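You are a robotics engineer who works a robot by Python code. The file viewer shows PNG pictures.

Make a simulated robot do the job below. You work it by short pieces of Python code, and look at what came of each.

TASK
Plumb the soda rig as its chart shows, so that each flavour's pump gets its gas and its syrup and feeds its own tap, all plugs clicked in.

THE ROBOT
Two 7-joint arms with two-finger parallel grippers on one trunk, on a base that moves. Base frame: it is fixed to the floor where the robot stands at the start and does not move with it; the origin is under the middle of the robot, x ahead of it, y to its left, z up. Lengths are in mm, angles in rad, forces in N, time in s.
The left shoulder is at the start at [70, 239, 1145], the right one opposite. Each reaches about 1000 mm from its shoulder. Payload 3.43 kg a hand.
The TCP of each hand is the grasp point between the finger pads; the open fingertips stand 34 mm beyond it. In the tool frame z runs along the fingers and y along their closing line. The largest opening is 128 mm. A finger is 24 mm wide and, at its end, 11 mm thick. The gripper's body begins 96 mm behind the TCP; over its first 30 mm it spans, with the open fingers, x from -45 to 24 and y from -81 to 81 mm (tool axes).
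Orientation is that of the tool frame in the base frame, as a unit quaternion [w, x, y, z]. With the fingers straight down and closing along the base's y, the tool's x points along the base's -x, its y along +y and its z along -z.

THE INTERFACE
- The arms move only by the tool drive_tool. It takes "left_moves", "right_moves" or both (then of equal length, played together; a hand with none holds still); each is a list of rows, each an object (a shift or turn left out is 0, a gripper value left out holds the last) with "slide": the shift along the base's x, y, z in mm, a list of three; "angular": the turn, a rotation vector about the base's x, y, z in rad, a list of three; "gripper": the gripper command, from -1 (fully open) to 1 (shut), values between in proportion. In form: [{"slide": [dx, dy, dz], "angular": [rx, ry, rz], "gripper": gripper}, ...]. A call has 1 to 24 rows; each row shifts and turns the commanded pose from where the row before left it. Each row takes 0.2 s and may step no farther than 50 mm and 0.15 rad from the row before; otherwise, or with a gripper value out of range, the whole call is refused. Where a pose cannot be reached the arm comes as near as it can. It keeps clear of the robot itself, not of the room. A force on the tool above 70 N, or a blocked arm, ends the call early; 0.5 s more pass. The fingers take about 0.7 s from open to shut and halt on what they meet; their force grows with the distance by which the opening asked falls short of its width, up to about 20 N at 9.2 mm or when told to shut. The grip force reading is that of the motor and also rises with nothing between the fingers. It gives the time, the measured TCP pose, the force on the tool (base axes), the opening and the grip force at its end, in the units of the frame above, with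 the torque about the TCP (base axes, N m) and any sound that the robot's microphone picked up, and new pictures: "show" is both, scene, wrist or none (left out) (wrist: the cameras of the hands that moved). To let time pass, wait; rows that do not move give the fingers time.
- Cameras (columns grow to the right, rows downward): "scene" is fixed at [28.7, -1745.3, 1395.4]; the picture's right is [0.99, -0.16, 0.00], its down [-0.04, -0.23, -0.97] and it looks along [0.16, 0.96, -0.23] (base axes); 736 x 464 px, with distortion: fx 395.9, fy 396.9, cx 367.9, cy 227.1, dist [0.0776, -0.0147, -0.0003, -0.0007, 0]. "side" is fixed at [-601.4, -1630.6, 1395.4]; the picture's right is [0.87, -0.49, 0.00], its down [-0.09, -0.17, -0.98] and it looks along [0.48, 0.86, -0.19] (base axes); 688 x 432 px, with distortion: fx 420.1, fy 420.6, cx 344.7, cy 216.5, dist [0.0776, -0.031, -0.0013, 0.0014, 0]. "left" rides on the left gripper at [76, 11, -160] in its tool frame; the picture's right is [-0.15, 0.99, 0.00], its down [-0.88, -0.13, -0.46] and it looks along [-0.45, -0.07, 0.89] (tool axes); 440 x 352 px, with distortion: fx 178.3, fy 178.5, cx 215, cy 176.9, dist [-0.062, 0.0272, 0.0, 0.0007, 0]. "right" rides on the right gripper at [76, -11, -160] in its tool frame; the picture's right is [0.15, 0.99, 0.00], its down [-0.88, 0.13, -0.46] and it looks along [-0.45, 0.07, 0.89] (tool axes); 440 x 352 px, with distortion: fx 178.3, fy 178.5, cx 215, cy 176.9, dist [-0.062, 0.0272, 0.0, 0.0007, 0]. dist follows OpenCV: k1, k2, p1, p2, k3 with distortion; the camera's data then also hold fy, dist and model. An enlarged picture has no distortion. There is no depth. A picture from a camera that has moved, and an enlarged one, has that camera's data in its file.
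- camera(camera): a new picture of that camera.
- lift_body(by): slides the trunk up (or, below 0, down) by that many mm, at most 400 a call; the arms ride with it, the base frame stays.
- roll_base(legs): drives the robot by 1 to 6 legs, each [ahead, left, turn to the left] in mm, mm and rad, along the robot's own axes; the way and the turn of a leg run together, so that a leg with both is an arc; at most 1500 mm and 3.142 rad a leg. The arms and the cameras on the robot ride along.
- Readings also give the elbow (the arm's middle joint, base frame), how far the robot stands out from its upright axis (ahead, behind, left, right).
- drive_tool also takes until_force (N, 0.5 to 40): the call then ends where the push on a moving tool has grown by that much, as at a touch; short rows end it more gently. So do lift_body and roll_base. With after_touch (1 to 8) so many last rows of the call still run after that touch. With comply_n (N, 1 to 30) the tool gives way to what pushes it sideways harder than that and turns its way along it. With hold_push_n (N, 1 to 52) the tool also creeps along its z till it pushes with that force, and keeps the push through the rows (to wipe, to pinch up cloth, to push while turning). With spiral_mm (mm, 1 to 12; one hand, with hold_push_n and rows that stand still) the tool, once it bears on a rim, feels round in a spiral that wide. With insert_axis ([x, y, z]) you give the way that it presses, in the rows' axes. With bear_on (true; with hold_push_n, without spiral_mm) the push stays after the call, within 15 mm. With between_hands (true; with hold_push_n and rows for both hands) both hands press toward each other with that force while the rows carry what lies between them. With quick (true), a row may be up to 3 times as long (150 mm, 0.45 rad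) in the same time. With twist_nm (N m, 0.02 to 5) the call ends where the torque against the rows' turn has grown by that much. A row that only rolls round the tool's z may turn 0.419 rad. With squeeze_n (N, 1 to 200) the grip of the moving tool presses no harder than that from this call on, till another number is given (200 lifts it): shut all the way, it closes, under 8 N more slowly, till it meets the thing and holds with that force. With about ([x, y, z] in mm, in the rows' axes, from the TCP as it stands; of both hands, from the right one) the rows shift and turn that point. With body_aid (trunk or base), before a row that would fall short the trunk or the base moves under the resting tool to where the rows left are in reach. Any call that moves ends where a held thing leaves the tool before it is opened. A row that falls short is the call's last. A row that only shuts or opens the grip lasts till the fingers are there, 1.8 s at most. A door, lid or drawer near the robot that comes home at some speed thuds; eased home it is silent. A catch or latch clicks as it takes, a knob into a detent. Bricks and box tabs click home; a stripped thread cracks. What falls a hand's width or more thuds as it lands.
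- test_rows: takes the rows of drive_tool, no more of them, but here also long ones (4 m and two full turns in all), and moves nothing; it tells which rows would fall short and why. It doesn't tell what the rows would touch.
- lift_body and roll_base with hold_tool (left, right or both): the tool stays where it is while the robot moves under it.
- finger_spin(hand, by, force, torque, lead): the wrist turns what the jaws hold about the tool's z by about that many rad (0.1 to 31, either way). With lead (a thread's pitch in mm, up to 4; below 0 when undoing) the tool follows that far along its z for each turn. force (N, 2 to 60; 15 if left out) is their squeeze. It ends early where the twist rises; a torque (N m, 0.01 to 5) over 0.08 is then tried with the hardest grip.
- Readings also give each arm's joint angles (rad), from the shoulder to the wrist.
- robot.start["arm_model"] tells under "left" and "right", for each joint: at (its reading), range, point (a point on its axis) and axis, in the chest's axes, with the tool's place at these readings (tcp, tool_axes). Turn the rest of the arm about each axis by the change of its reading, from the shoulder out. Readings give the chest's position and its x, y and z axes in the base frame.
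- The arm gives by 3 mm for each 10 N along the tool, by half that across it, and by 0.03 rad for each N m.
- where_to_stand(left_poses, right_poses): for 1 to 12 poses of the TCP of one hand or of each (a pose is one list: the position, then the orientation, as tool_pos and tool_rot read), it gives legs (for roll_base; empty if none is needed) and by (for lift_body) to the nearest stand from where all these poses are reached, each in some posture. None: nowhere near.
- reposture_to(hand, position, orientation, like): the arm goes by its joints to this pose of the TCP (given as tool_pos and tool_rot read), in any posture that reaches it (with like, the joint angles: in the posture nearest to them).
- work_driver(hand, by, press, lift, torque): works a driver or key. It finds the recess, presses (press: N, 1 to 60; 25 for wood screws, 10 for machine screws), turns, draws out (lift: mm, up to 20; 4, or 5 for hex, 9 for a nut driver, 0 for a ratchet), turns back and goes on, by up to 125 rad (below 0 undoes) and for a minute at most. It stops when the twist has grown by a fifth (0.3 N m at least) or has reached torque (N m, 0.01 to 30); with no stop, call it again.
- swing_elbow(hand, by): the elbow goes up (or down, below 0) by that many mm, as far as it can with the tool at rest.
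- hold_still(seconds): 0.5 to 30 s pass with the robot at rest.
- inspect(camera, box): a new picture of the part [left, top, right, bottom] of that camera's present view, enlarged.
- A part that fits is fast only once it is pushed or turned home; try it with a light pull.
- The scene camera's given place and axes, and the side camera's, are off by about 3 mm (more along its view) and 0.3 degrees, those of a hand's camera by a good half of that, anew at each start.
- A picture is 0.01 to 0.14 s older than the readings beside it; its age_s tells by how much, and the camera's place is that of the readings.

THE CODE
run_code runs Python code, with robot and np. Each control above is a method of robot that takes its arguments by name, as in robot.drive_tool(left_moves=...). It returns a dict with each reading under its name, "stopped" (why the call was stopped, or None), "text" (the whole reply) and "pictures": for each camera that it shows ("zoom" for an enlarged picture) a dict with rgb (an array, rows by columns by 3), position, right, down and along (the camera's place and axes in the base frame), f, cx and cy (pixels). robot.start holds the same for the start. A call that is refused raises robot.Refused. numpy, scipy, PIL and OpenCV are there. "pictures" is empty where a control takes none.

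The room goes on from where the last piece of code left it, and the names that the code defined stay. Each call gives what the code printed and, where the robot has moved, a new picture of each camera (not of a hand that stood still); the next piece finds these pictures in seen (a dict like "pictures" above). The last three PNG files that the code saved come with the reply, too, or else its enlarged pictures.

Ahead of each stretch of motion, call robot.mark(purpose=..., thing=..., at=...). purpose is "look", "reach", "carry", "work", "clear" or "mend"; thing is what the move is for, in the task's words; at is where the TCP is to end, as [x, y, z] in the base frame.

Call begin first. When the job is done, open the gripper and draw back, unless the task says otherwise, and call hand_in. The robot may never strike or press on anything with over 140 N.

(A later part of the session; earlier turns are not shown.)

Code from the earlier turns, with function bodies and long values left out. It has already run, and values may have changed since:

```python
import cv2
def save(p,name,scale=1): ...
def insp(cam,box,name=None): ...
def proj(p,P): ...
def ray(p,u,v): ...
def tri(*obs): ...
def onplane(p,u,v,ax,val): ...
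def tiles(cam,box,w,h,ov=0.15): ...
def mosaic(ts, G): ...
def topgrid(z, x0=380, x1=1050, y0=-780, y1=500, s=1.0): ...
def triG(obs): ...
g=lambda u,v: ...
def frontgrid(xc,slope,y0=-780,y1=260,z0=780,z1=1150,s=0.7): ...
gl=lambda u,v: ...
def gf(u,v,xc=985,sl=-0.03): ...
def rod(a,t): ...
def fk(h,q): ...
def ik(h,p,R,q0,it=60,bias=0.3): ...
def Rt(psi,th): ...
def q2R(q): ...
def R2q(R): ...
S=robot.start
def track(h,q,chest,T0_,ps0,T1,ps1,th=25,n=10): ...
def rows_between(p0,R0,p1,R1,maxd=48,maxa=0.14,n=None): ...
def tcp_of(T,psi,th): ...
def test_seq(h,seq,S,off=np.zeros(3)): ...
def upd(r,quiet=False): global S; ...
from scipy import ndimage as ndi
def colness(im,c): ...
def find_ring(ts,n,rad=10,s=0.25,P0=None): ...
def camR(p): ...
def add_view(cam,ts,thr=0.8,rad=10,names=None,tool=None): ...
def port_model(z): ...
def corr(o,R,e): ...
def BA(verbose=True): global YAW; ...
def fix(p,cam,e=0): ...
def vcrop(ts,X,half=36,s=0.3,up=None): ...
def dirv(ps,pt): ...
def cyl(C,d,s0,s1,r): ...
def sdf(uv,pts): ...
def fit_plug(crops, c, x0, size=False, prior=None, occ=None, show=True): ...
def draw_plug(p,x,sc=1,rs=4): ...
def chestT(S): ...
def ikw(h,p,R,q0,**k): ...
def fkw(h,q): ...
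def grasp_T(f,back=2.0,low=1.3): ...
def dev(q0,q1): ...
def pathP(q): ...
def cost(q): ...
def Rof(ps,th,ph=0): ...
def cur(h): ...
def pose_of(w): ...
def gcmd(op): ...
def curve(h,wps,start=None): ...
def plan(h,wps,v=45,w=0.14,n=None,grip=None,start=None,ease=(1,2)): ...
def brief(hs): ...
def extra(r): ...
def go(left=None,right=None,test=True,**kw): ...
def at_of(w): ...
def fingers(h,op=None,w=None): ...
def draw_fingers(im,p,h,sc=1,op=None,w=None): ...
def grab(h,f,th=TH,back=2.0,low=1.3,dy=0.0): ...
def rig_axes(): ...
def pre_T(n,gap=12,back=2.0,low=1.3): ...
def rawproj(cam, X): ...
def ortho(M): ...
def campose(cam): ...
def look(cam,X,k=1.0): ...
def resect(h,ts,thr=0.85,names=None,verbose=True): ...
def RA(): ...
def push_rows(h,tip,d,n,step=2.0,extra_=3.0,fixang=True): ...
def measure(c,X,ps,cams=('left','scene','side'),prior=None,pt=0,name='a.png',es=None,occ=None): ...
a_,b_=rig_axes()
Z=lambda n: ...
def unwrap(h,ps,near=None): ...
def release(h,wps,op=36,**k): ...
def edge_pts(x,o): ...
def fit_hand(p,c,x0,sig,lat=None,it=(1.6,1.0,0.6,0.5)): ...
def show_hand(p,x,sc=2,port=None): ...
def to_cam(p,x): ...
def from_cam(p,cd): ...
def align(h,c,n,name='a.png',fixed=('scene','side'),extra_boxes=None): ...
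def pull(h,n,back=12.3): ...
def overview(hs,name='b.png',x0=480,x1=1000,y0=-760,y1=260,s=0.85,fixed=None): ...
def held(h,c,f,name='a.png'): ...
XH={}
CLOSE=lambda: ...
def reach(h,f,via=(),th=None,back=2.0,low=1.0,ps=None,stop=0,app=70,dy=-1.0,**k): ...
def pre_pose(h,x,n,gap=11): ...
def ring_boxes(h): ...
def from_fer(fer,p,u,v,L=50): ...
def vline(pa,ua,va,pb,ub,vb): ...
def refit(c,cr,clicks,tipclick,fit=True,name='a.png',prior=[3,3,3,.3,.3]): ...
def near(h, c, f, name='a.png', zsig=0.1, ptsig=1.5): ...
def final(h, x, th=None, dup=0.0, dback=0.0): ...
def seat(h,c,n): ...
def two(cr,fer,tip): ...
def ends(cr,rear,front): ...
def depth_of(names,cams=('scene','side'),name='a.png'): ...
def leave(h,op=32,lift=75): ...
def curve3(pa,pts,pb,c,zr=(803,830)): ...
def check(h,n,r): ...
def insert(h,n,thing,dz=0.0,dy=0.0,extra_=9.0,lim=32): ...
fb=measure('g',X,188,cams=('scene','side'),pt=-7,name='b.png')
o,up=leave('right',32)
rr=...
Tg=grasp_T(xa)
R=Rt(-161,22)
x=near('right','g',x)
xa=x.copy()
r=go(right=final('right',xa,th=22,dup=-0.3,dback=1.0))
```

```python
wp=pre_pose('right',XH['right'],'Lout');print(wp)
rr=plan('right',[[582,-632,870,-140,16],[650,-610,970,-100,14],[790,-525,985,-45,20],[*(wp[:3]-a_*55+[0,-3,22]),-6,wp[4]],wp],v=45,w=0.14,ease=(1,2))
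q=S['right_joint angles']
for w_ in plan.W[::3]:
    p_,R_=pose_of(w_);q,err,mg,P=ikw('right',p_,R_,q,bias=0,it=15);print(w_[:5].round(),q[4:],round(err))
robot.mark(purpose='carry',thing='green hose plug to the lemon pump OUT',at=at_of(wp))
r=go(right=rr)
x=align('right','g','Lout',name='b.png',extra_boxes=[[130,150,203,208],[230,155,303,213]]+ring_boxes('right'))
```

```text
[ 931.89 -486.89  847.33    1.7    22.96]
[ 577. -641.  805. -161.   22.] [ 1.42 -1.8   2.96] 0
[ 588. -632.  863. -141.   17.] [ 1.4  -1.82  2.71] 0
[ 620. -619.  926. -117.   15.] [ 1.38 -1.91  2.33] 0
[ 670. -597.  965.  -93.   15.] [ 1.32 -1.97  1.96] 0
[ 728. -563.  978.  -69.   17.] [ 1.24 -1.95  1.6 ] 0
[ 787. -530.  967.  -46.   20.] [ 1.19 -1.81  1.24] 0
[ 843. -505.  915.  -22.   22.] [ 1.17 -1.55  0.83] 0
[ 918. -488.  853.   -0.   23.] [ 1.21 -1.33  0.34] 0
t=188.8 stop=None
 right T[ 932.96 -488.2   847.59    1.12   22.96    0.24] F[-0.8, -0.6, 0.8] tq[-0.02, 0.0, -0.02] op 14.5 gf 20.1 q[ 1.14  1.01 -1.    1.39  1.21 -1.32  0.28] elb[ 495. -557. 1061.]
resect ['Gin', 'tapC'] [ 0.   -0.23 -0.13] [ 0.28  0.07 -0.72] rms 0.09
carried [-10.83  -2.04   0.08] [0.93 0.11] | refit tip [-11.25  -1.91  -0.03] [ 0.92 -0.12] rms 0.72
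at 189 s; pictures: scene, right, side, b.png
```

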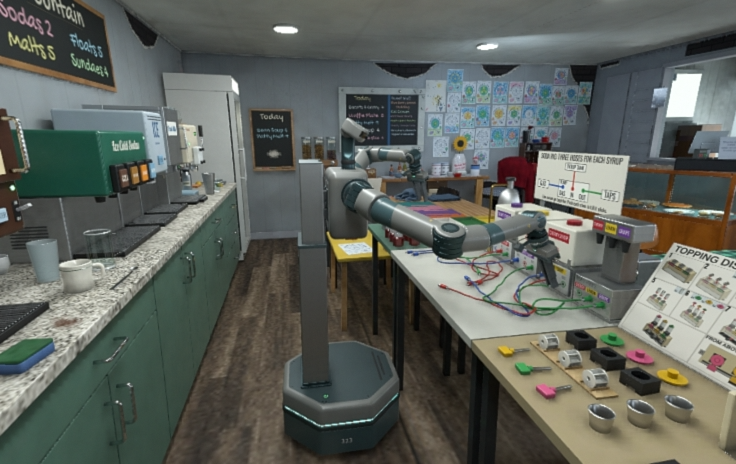

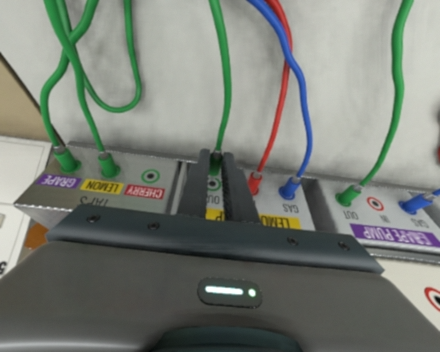

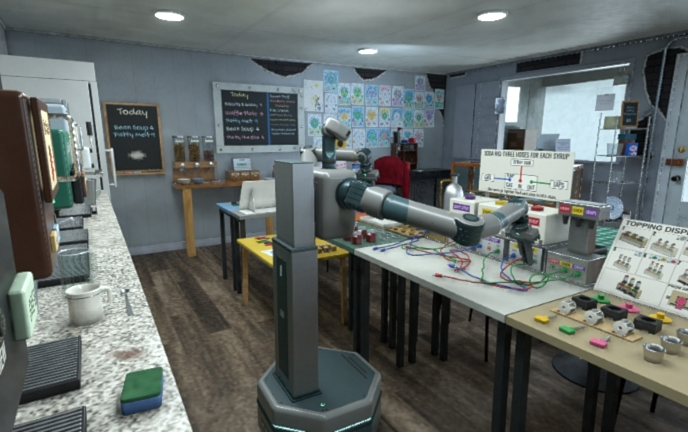

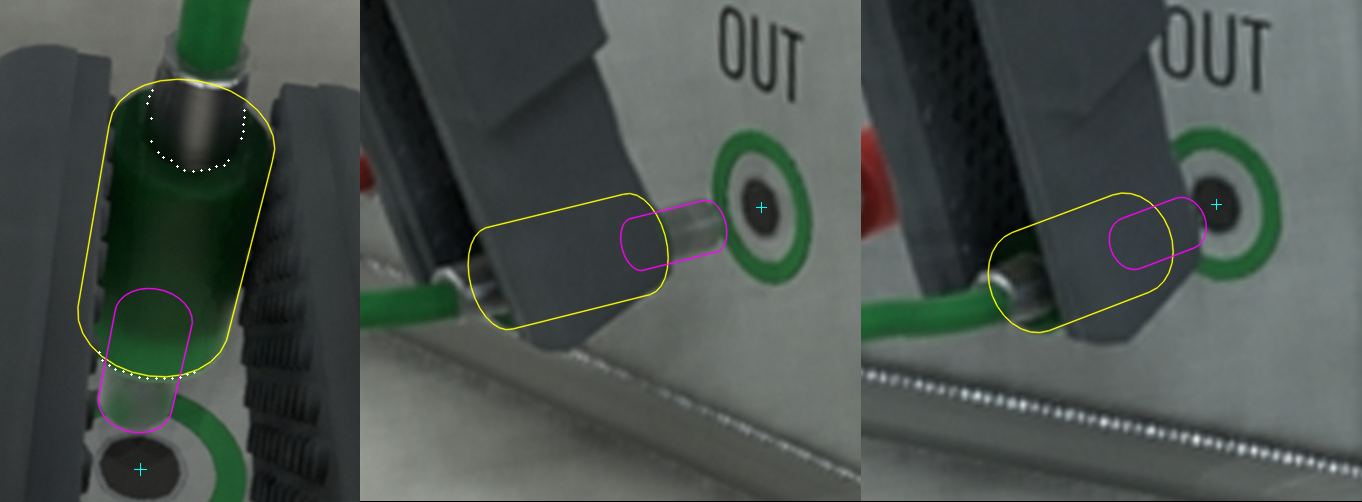

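```python
def check(h,n,r):
    F=-np.dot(S[h+'_ft_force'],a_)
    pull(h,n,(0.4*F+1.8) if r['stopped'] else min(13.0,0.5*F+3.0))
insert('right','Lout','green plug into the lemon pump OUT port',extra_=8.5)
save(seat('right','g','Lout'),'a.png')
save(insp('side',[385,228,565,308]),'c.png',1.9)
save(insp('scene',[430,245,570,325]),'b.png',1.7)
```

```text
['heard: snap']
t=192.0 stop=None
 right T[ 958.35 -485.78  847.38    1.99   22.03   -0.04] F[-20.6, -1.3, 2.2] tq[-0.1, 0.5, -0.15] op 14.6 gf 20.0 q[ 1.18  0.93 -1.01  1.25  1.2  -1.34  0.2 ] elb[ 527. -536. 1060.]
moved [25.45  1.66 -0.21] need 25.3
t=192.9 stop=None
 right T[ 958.11 -485.77  847.3     2.     23.43   -0.06] F[6.3, -5.5, 0.3] tq[-0.17, -0.14, -0.22] op 14.6 gf 19.9 q[ 1.17  0.96 -1.03  1.31  1.2  -1.31  0.24] elb[ 512. -545. 1058.]
pull 6.1 N, moved [-0.24  0.02 -0.08]
HOLDS ['tapG', 'Gout', 'Ggas', 'Cout', 'Cin', 'gasG', 'Lin', 'Lgas', 'tapL', 'Lout']
Lout front face rel [-0.6  -0.22 -0.13] [ 1.72 -0.57]
at 193 s; pictures: scene, right, side, a.png, c.png, b.png
```

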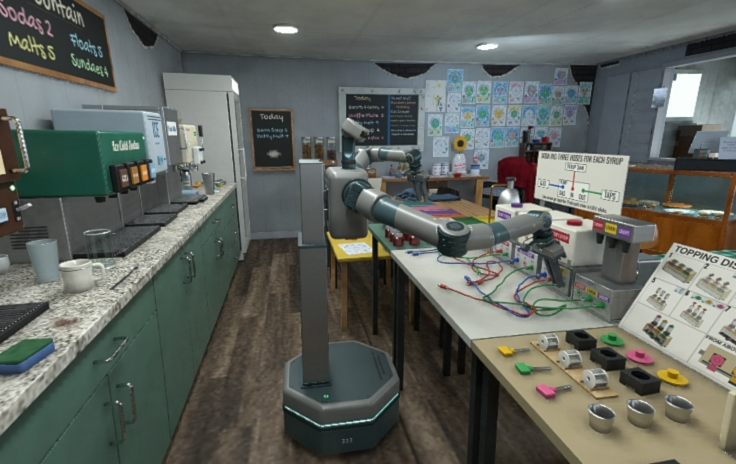

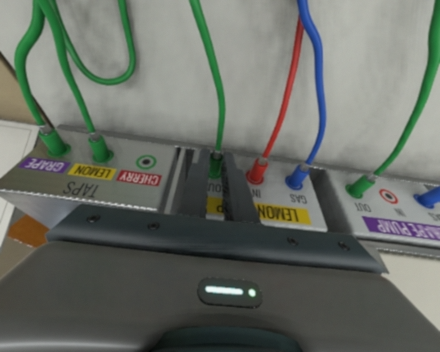

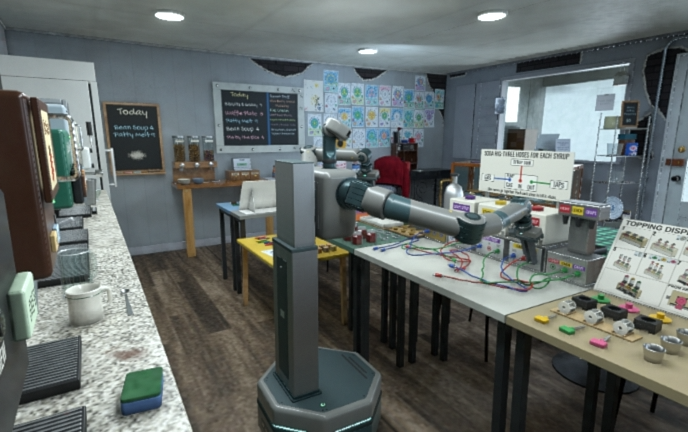

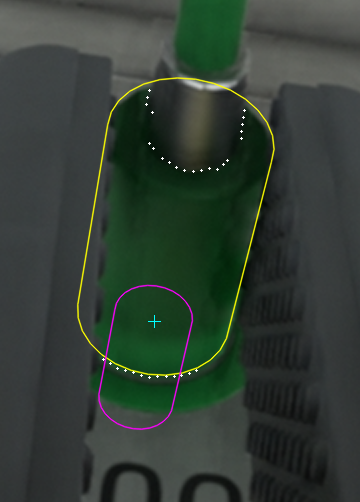

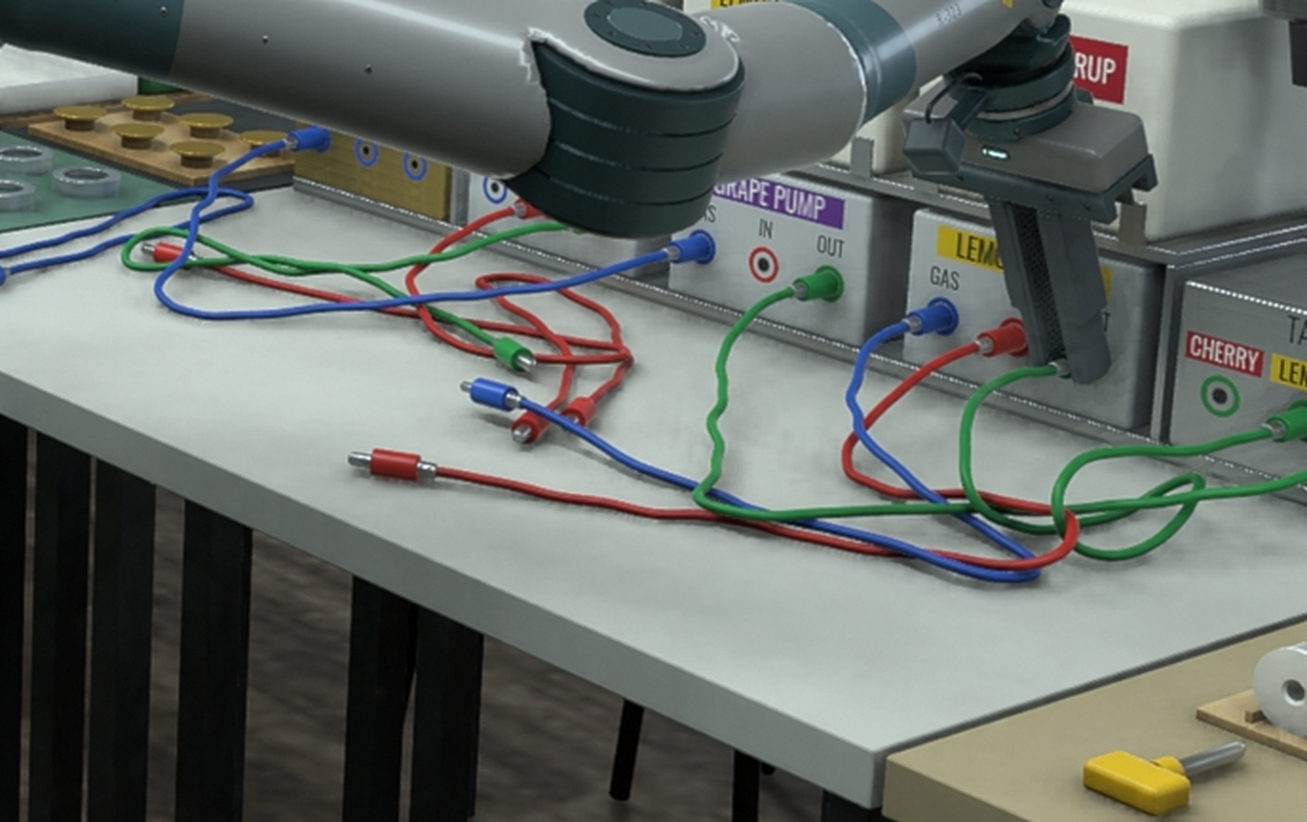

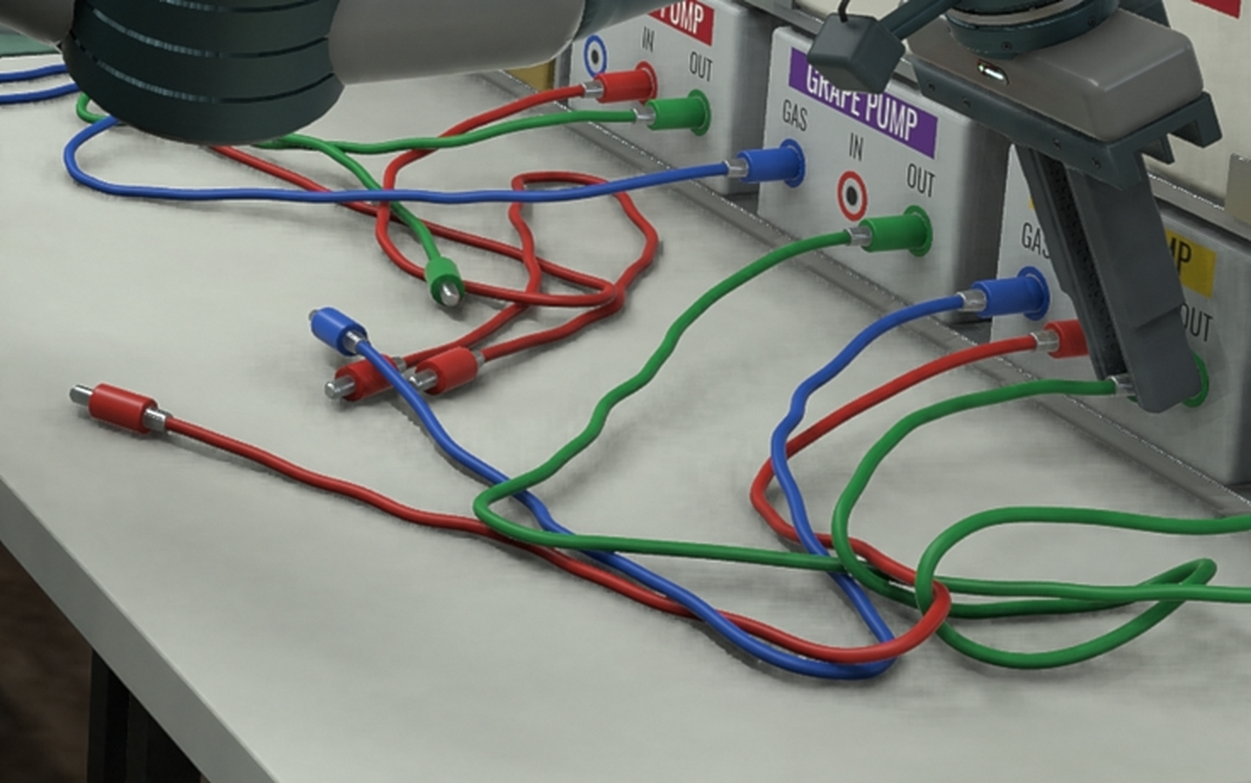

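```python
X=np.array([675,-300,822.])
cr=[vcrop([fix(look(cam,X),cam)],X,half=45,s=0.25,up=[0,0,1]) for cam in ('scene','side')]
cs=[]
for p in cr:
    m=ndi.binary_opening(colness(p['rgb'],'b')>0.12,iterations=16);v,u=ndi.center_of_mass(m);cs.append((p,u,v))
C,e=tri(*cs);print(C,e)
fb,e=fit_plug(cr,'b',[*C,100,5]);print(fb,e)
save(np.hstack([draw_plug(p,fb) for p in cr]),'b.png')
o,up=leave('right',32)
rr=o+reach('right',fb,via=[up,[820,-420,960,35,24],[700,-350,940,85,25]],stop=26,app=50)
robot.mark(purpose='reach',thing='blue hose, second plug',at=reach.at)
r=go(right=rr)
x=near('right','b',fb)
```

```text
[ 687.21 -288.83  818.85] [0.57, 0.57]
[ 690.17 -290.03  817.14   87.86   -5.32    7.8    25.7 ] 0.16998148998208396
t=198.1 stop=None
 right T[ 686.51 -299.48  841.56   87.93   20.51    0.54] F[-0.3, 1.6, 0.0] tq[0.0, -0.02, 0.0] op 32.7 gf 0.1 q[ 0.99  1.21 -1.    2.04  1.66 -1.42 -0.78] elb[ 414. -600. 1067.]
near [ 690.53 -290.7   817.13   92.87   -5.67] 0.14 shift [ 0.36 -0.67 -0.01  5.01 -0.35]
at 198 s; pictures: scene, right, side, b.png, a.png
```

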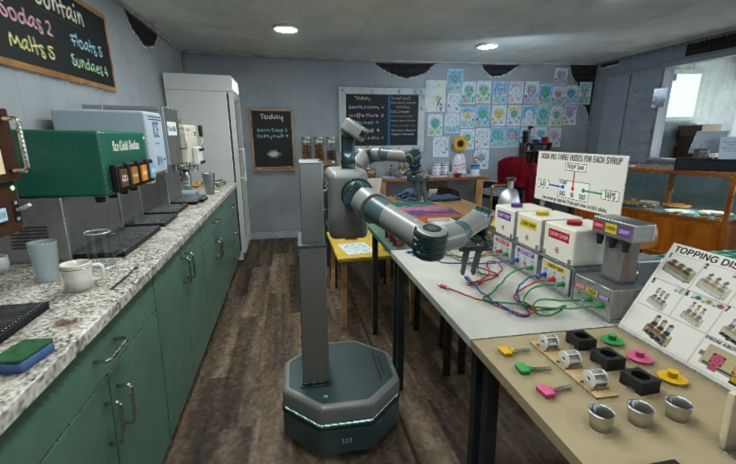

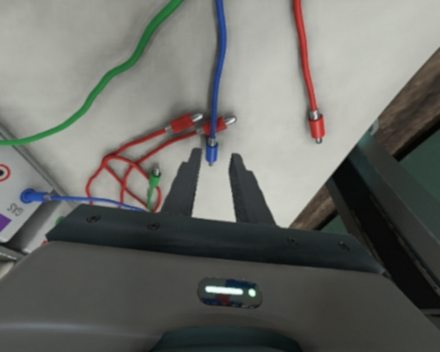

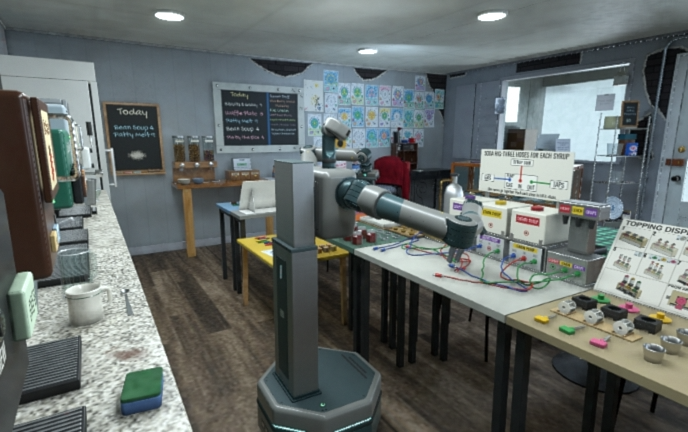

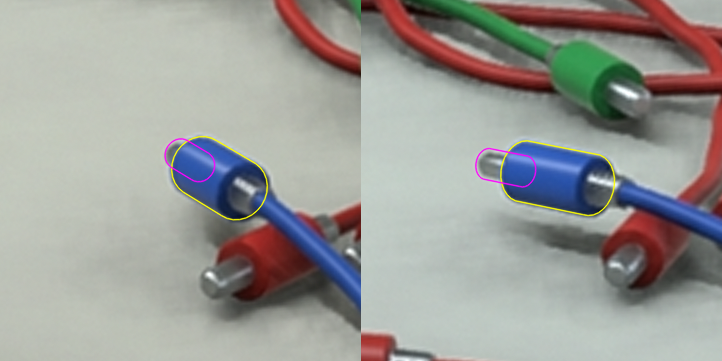

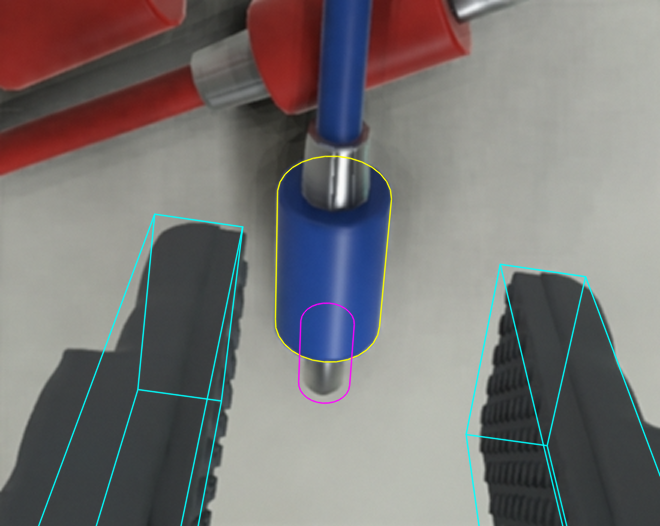

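```python
r=go(right=final('right',x,dup=-1.5,dback=0.5))
held('right','b',x,name='a.png')
assert 13<S['right_opening']<16.5
WPG=pre_pose('right',XH['right'],'gasL');w0=cur('right');print(WPG)
rr=plan('right',[[w0[0]+2,w0[1]+15,890,90,22],[720,-130,930,75,23],[750,-30,930,60,24]],v=30,ease=(1,2))
robot.mark(purpose='carry',thing='blue hose plug to the LEMON gas port',at=at_of(WPG))
r=go(right=rr)
save(insp('side',[400,232,580,308]),'c.png',1.7)
save(insp('scene',[450,250,590,325]),'b.png',1.6)
```

```text
T aim [ 692.15 -294.63  813.72] corner z 809.5
['left_mean force: [-0.29, -0.33, 0.1]', 'right_mean force: [0.04, 0.03, -0.22]']
t=199.7 stop=None
 right T[ 690.35 -294.54  815.14   93.02   20.44   -0.3 ] F[1.1, 0.0, 0.0] tq[0.04, 0.03, -0.03] op 14.6 gf 19.8 q[ 0.95  1.18 -1.02  2.    1.62 -1.4  -0.89] elb[ 424. -595. 1056.]
held [ 690.83 -292.34  817.12   93.1    -4.74] [ -0.01 -14.58 207.41] rms 0.81 vs T [ 2.17 -0.59  1.98]
[918.04  79.42 847.44   1.7   25.18]
t=203.5 stop=None
 right T[750.76 -29.11 927.47  59.84  24.12   0.24] F[-0.5, 0.0, -0.9] tq[0.0, 0.05, 0.01] op 14.6 gf 20.0 q[ 1.26  0.61 -1.09  2.11  1.34 -1.56  0.35] elb[ 617. -429. 1055.]
at 204 s; pictures: scene, right, side, a.png, c.png, b.png
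```

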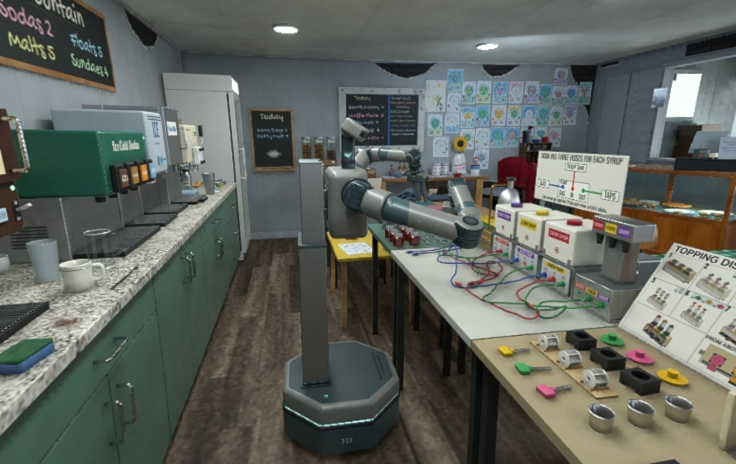

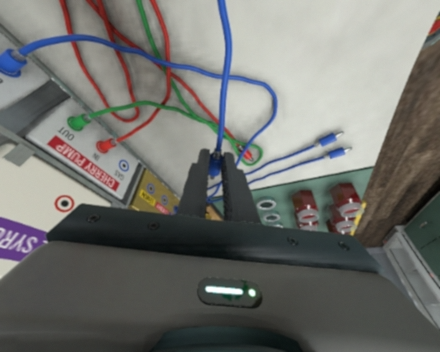

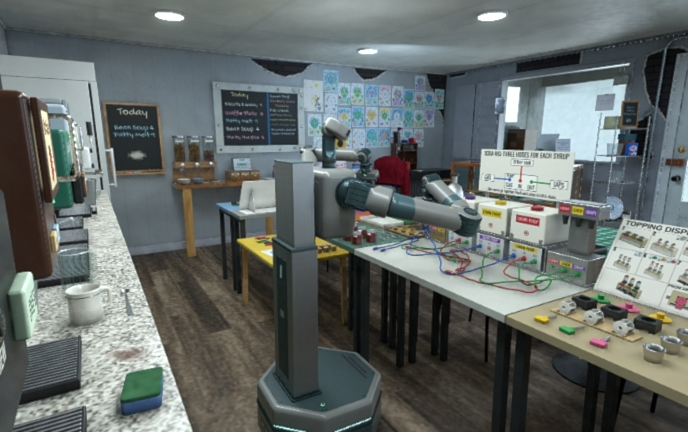

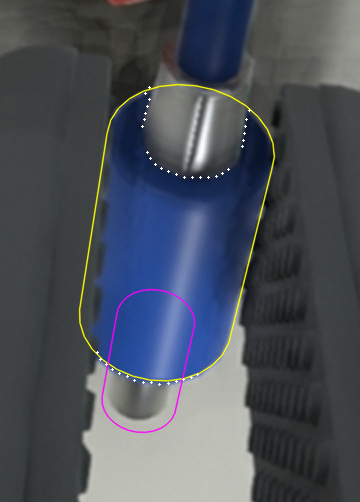

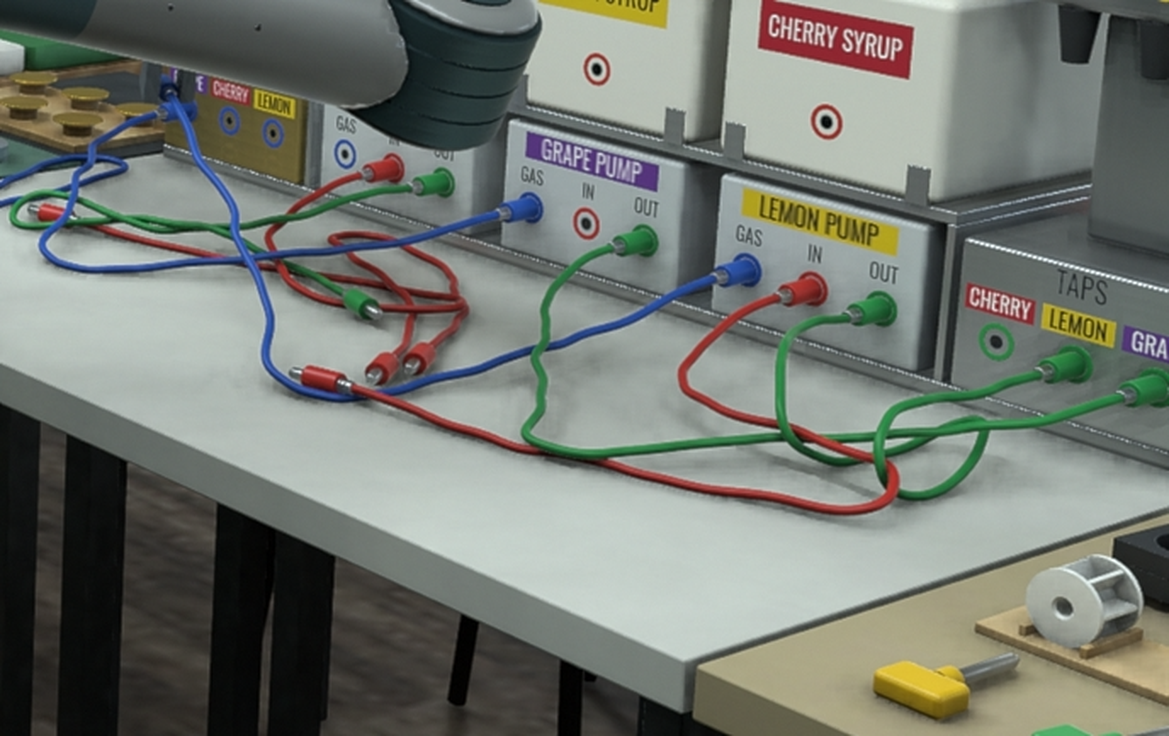

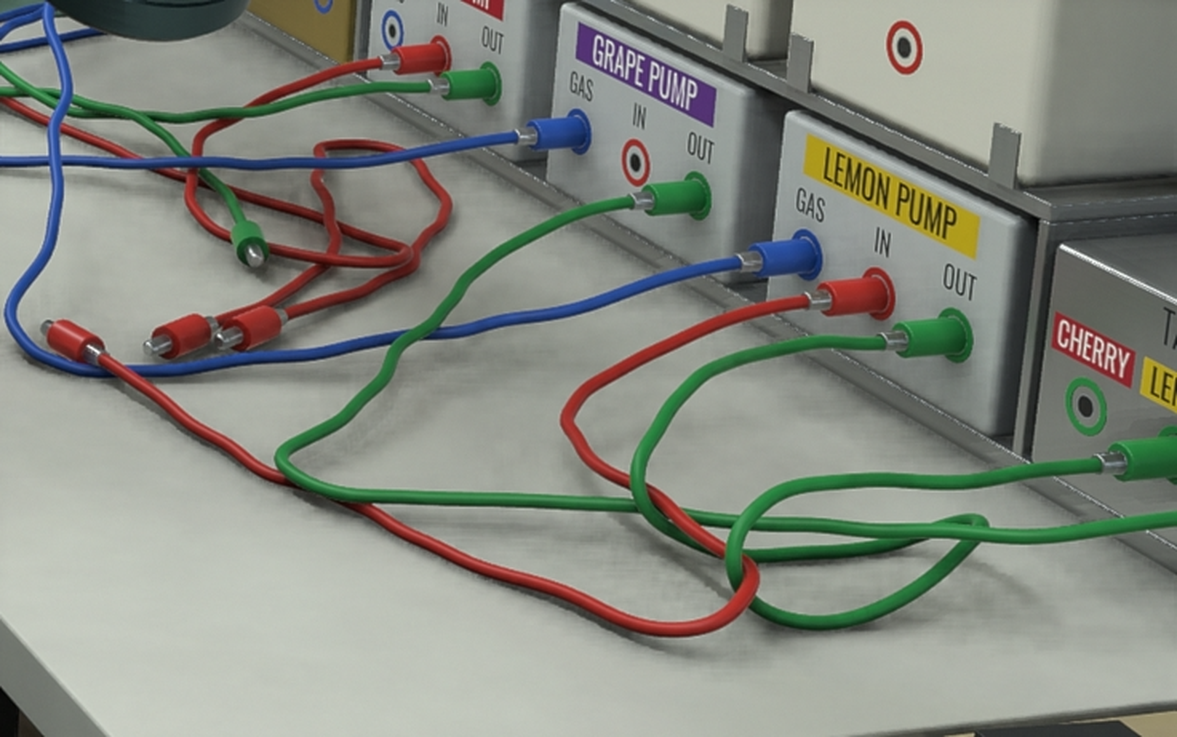

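```python
wp=WPG
rr=plan('right',[[715,-20,1070,45,28],[790,110,1100,20,30],[*(wp[:3]-a_*60+[0,5,60]),5,wp[4]],wp],v=38,ease=(1,2))
q=S['right_joint angles']
for w_ in plan.W[::3]:
    p_,R_=pose_of(w_);q,err,mg,P=ikw('right',p_,R_,q,bias=0,it=15);print(w_[:5].round(),q[4:],round(err))
r=go(right=rr)
x=align('right','b','gasL',name='b.png',extra_boxes=ring_boxes('right')+[[230,155,303,213]])
save(insp('side',[385,228,545,300]),'c.png',1.9)
```

```text
[751. -29. 927.  60.  24.] [ 1.34 -1.55  0.34] 0
[ 734.  -15. 1014.   49.   27.] [ 1.4  -1.67  0.66] 0
[ 755.   49. 1086.   32.   29.] [ 1.34 -1.81  1.06] 0
[ 813.   99. 1032.   15.   28.] [ 1.13 -1.81  1.25] 0
[855.  87. 933.   7.  26.] [ 1.   -1.72  1.28] 0
[910.  80. 856.   2.  25.] [ 0.9  -1.59  1.23] 0
['heard: thud']
t=207.4 stop=None
 right T[916.16  76.6  847.53   1.87  25.18   0.05] F[-0.1, -0.3, 0.0] tq[-0.02, -0.04, 0.0] op 14.6 gf 19.8 q[ 1.4   0.16 -1.45  1.49  0.97 -1.52  1.27] elb[ 681. -244. 1073.]
resect ['Cgas'] [ 0.75 -0.01  0.19] [0.01 0.67 0.01] rms 0.11
carried [-10.52  -2.34   0.69] [ 2.16 -0.16] | refit tip [-10.73  -2.5    0.6 ] [ 1.82 -0.3 ] rms 0.67
at 208 s; pictures: scene, right, side, b.png, c.png
```

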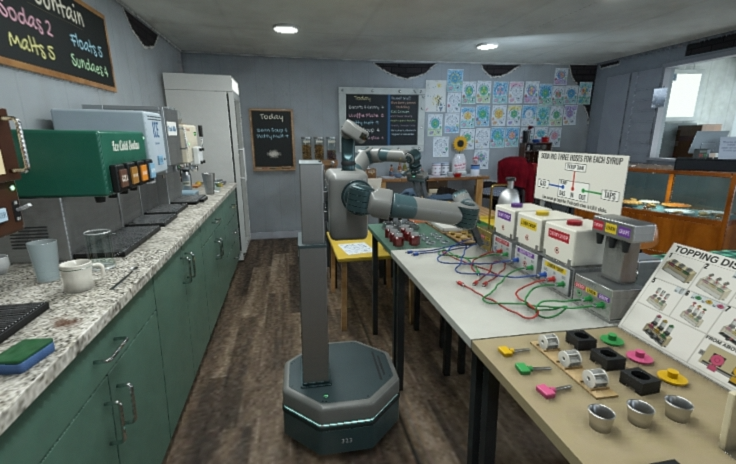

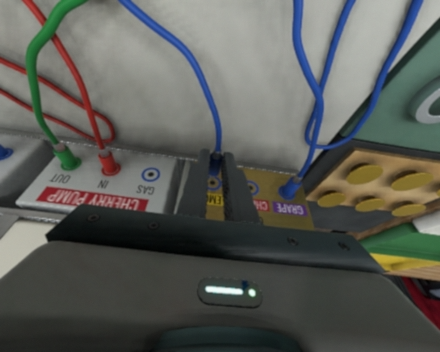

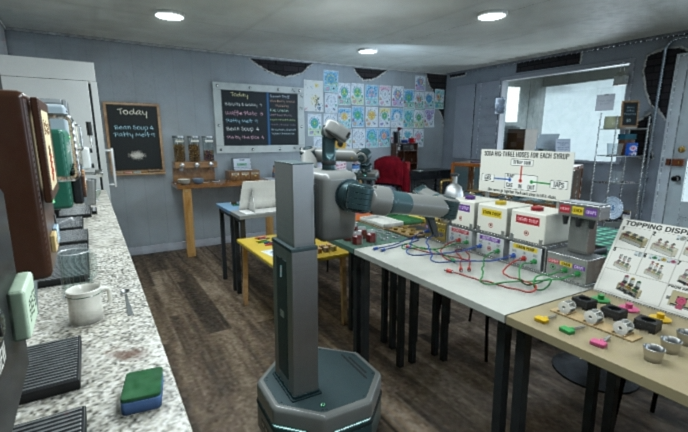

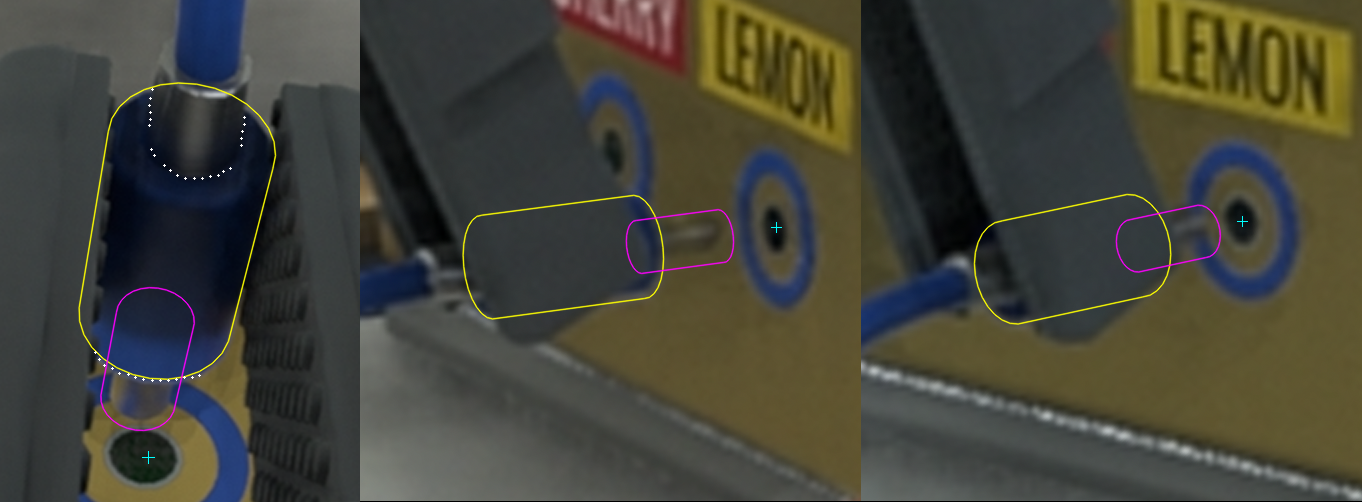

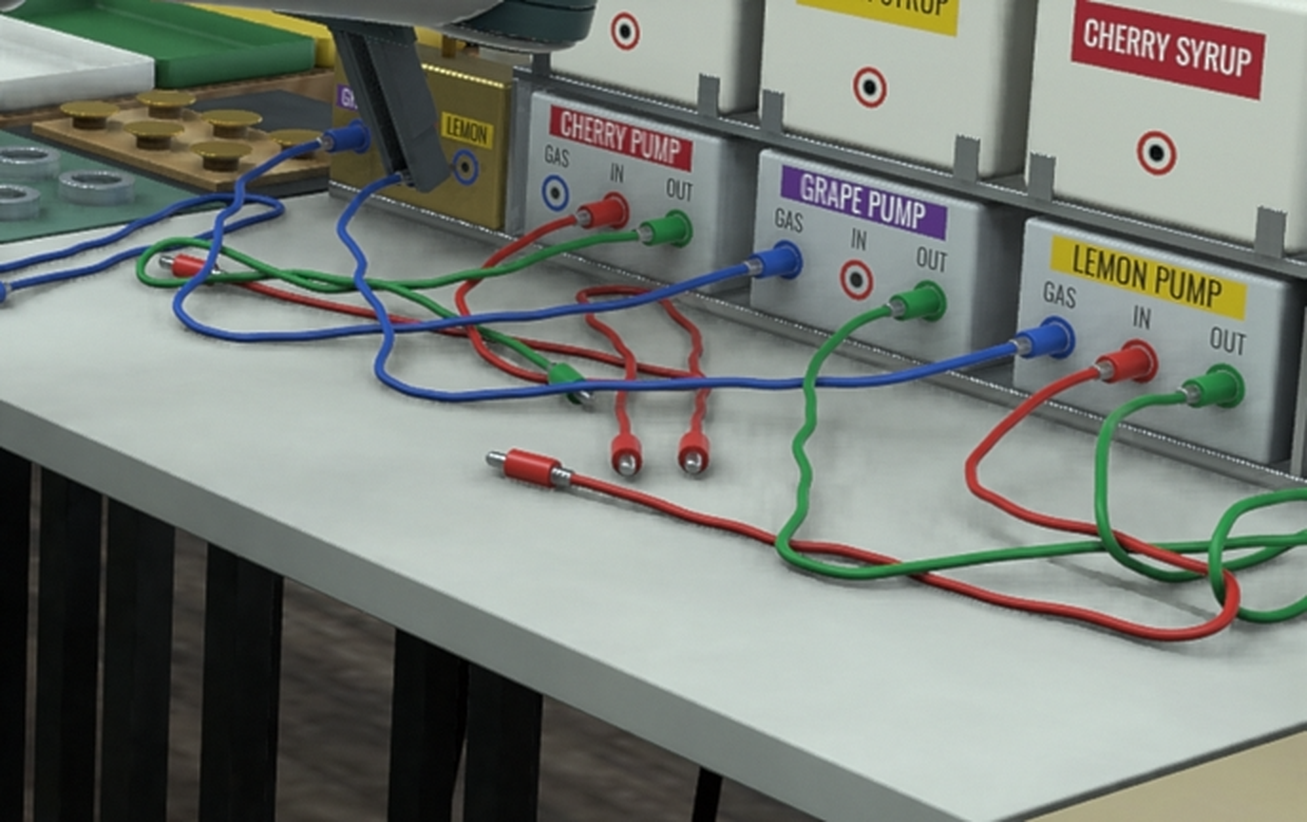

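```python
align.tip=align.tip-a_*0.8
insert('right','gasL','blue plug into the LEMON gas port',dz=0.4,dy=0.5,extra_=8.5)
save(seat('right','b','gasL'),'a.png')
d0=robot.start['pictures'];now={c:robot.camera(camera=c)['pictures'][c]['rgb'] for c in ('scene','side')}
ims=[]
for c in ('scene','side'):
    df=cv2.GaussianBlur(np.abs(now[c].astype(float)/now[c].mean()-d0[c]['rgb'].astype(float)/d0[c]['rgb'].mean()).max(-1),(0,0),0.8)
    im=(now[c]*0.6).astype(np.uint8);im[df>0.3]=[255,0,255];ims.append(im[:432])
save(np.hstack(ims),'b.png')
```

```text
['heard: snap']
t=210.8 stop=None
 right T[941.43  80.53 846.04   1.74  24.01  -0.49] F[-19.4, -5.5, 0.8] tq[-0.17, 0.59, -0.11] op 14.6 gf 19.8 q[ 1.4   0.11 -1.44  1.34  0.99 -1.49  1.19] elb[ 685. -223. 1077.]
moved [25.38  3.18 -1.49] need 25.5
t=211.6 stop=None
 right T[942.8   80.06 845.99   1.58  25.43  -0.24] F[6.0, -0.8, -1.6] tq[-0.03, -0.11, 0.02] op 14.6 gf 20.3 q[ 1.4   0.13 -1.44  1.4   0.96 -1.49  1.22] elb[ 683. -233. 1070.]
pull 6.0 N, moved [ 1.35 -0.51 -0.05]
HOLDS ['tapG', 'Gout', 'Ggas', 'Cout', 'Cin', 'gasG', 'Lin', 'Lgas', 'tapL', 'Lout', 'gasL']
gasL front face rel [-0.7  -0.08  0.23] [1.2  1.09]
at 212 s; pictures: scene, right, side, a.png, b.png
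```

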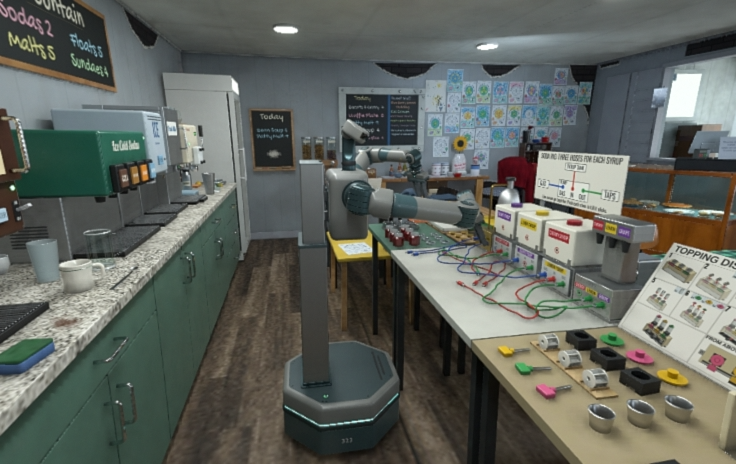

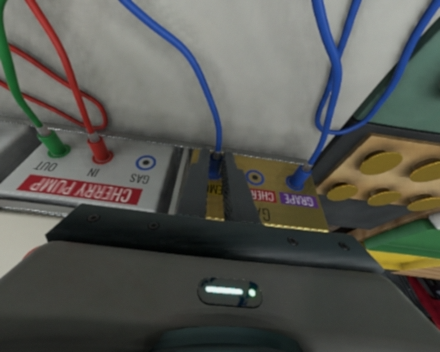

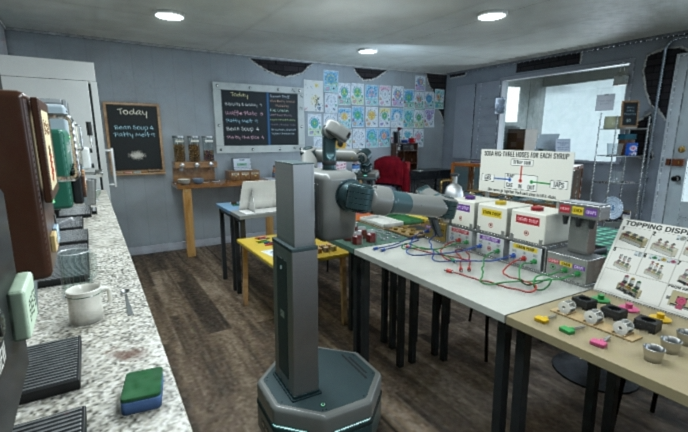

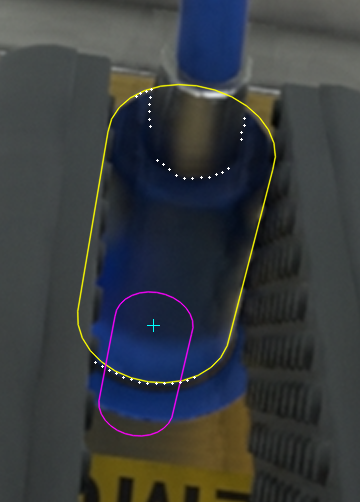

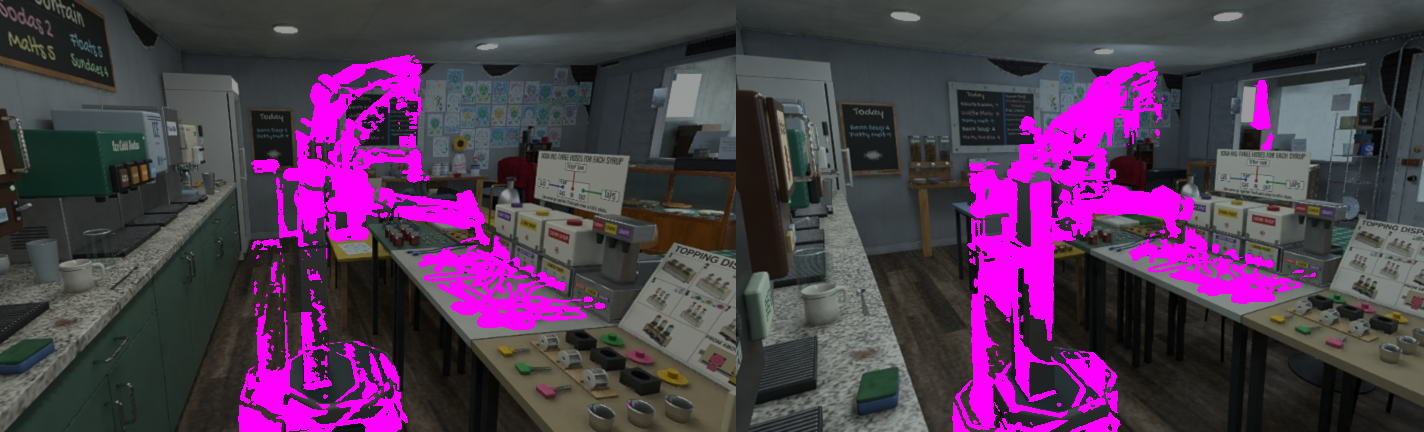

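```python
X=np.array([735,-290,810.])
cr=[vcrop([fix(look(cam,X,1.15),cam)],X,half=100,s=0.28,up=[0,0,1]) for cam in ('scene','side')]
save(np.hstack([p['rgb'][180:540] for p in cr]),'a.png')
```

```text
at 212 s; pictures: a.png
```

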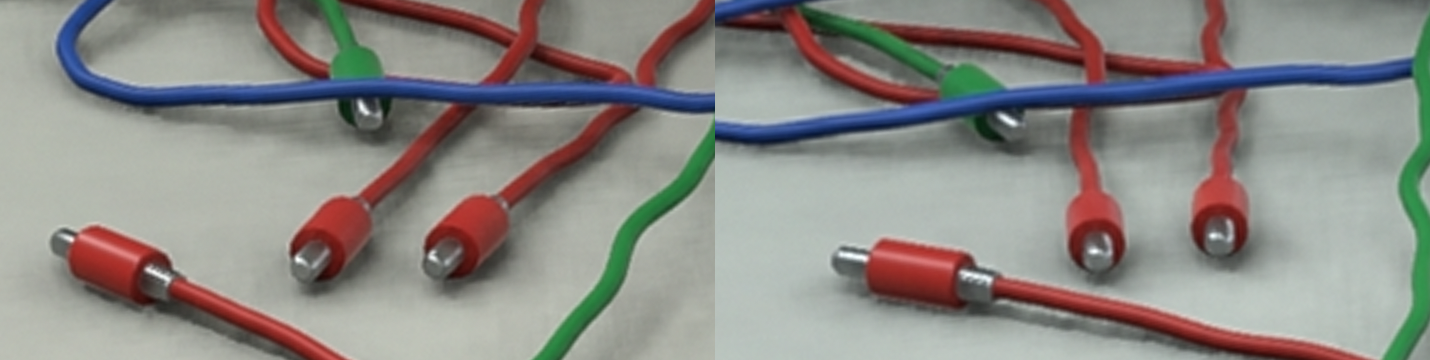

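```python
def fit_at(c,cr,px,ps,pt=0,prior=None):
    C,e=tri(*[(p,u,v) for p,(u,v) in zip(cr,px)])
    sub=[vcrop([p],C,half=28,s=0.28,up=[0,0,1]) for p in cr]
    f,e2=fit_plug(sub,c,[*C,ps,pt],prior=prior);print(C,'->',f[:5],round(e2,2));return f,np.hstack([draw_plug(p,f) for p in sub])
fR2b,i1=fit_at('r',cr,[(331,416),(381,410)],225,prior=[0,0,0,0,1])
fR2a,i2=fit_at('r',cr,[(464,415),(505,394)],222,prior=[0,0,0,0,1])
fR3b,i3=fit_at('r',cr,[(120,445),(203,452)],105,prior=[0,0,0,0,1])
fG1b=two(cr,[(350,228),(232,252)],[(371,300),(302,305)])
save(np.hstack([i1,i2,i3]),'a.png')
for nm,f in (('a',fR2a),('b',fR2b)):
  for ps in (f[3]-360,f[3]-350,f[3],f[3]-10):
    print(nm,round(ps),test_seq('right',[((880,70,930),0,25),((780,-150,950),ps/2,20),(f[:3]+[20,20,60],ps*0.95,20),(f[:3],ps,22)],S)['text'][:120])
```

```text
[ 710.74 -323.66  807.54] -> [ 711.54 -322.32  806.93  227.63    0.78] 0.26
[ 743.57 -339.36  808.05] -> [ 745.57 -337.18  806.86  224.44    0.42] 0.24
[ 651.19 -315.37  806.62] -> [ 649.77 -317.9   807.53  100.95   -2.27] 0.17
[ 772.93 -213.57  809.38 -108.69   -5.51] len 48.0 [0.37, 0.37] [0.9, 0.9]
a -136 right hand would fall short: row 4 (row 4: joint 3, 7 at its end (1 is at the shoulder); short by 66.0 mm and 0.14 rad; 
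a -126 right hand would fall short: row 4 (row 4: joint 3, 7 at its end (1 is at the shoulder); short by 12.0 mm and 0.035 rad;
a 224 right hand would fall short: row 4 (row 4: joint 7 at its end (1 is at the shoulder); short by 13.0 mm and 0.035 rad; an
a 214 every row is in reach
b -132 right hand would fall short: row 3, 4 (row 3: joint 3, 7 at its end (1 is at the shoulder); short by 18.0 mm and 0.105 r
b -122 right hand would fall short: row 4 (row 4: joint 3, 7 at its end (1 is at the shoulder); short by 56.0 mm and 0.087 rad;
b 228 every row is in reach
b 218 every row is in reach
at 212 s; pictures: scene, side, a.png
```

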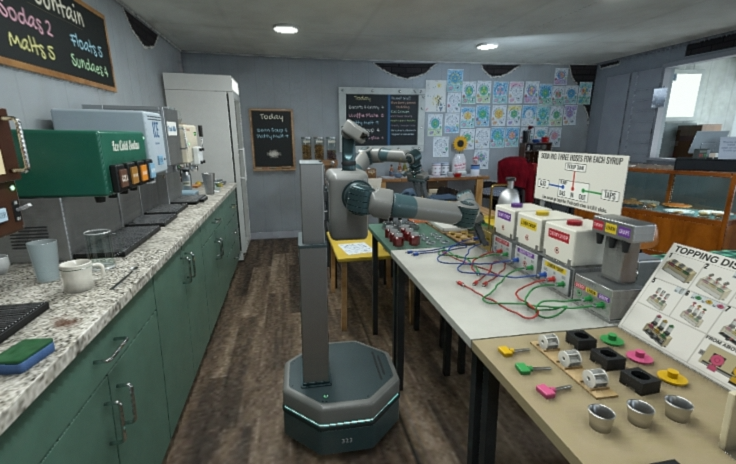

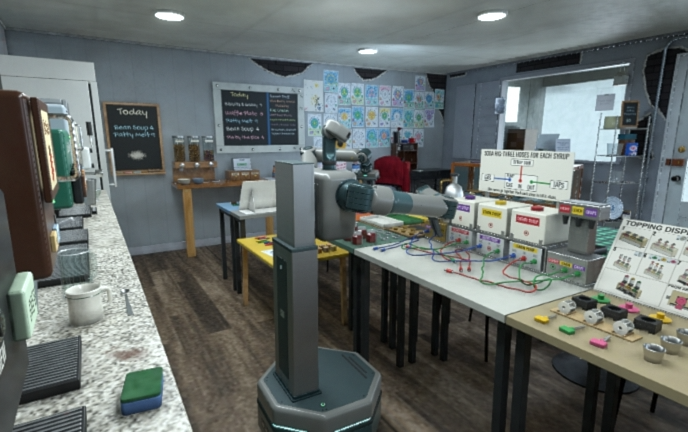

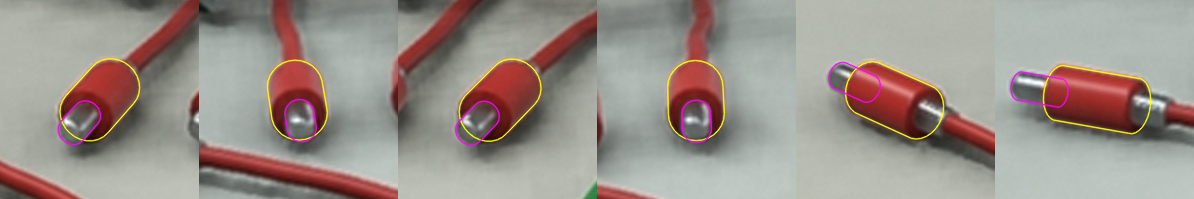

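```python
f=fR2a.copy();f[2]=807.5;f[3]=217;f[4]=0
o,up=leave('right',25.5)
rr=o+reach('right',f,via=[up,[810,-40,965,55,22],[750,-230,950,150,22]],ps=217,stop=24,app=50,th=23,w=0.148)
q=S['right_joint angles']
for w_ in plan.W[::4]:
    p_,R_=pose_of(w_);q,err,mg,P=ikw('right',p_,R_,q,bias=0,it=15);print(w_[:5].round(),q[4:],round(err))
robot.mark(purpose='reach',thing='red hose plug',at=reach.at)
r=go(right=rr)
f[3]=224
x=near('right','r',f)
overview(['right'],x0=600,y0=-560,y1=0,s=0.5)
```

```text
[943.  80. 846.   2.  25.] [ 0.96 -1.49  1.21] 0
[862.  31. 934.  23.  24.] [ 1.18 -1.54  0.97] 0
[817. -41. 956.  57.  23.] [ 1.48 -1.44  0.27] 0
[ 788. -110.  959.   90.   22.] [ 1.74 -1.51 -0.51] 0
[ 768. -176.  952.  123.   22.] [ 1.88 -1.72 -1.21] 0
[ 758. -235.  936.  157.   22.] [ 1.85 -1.94 -1.86] 0
[ 762. -283.  904.  190.   23.] [ 1.73 -2.01 -2.5 ] 3
[ 759. -326.  842.  217.   23.] [ 1.52 -1.97 -2.97] 0
t=219.5 stop=None
 right T[ 747.77 -328.32  829.25  217.04   23.2    -0.11] F[-0.4, 0.2, 0.6] tq[-0.01, 0.05, -0.01] op 25.8 gf 0.1 q[ 1.58  0.78 -1.77  1.63  1.64 -1.78 -2.94] elb[ 587. -490. 1142.]
near [ 745.42 -339.81  807.5   223.34   -0.44] 0.07 shift [-0.15 -2.62 -0.   -0.66 -0.44]
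at 219 s; pictures: scene, right, side, a.png, b.png
```

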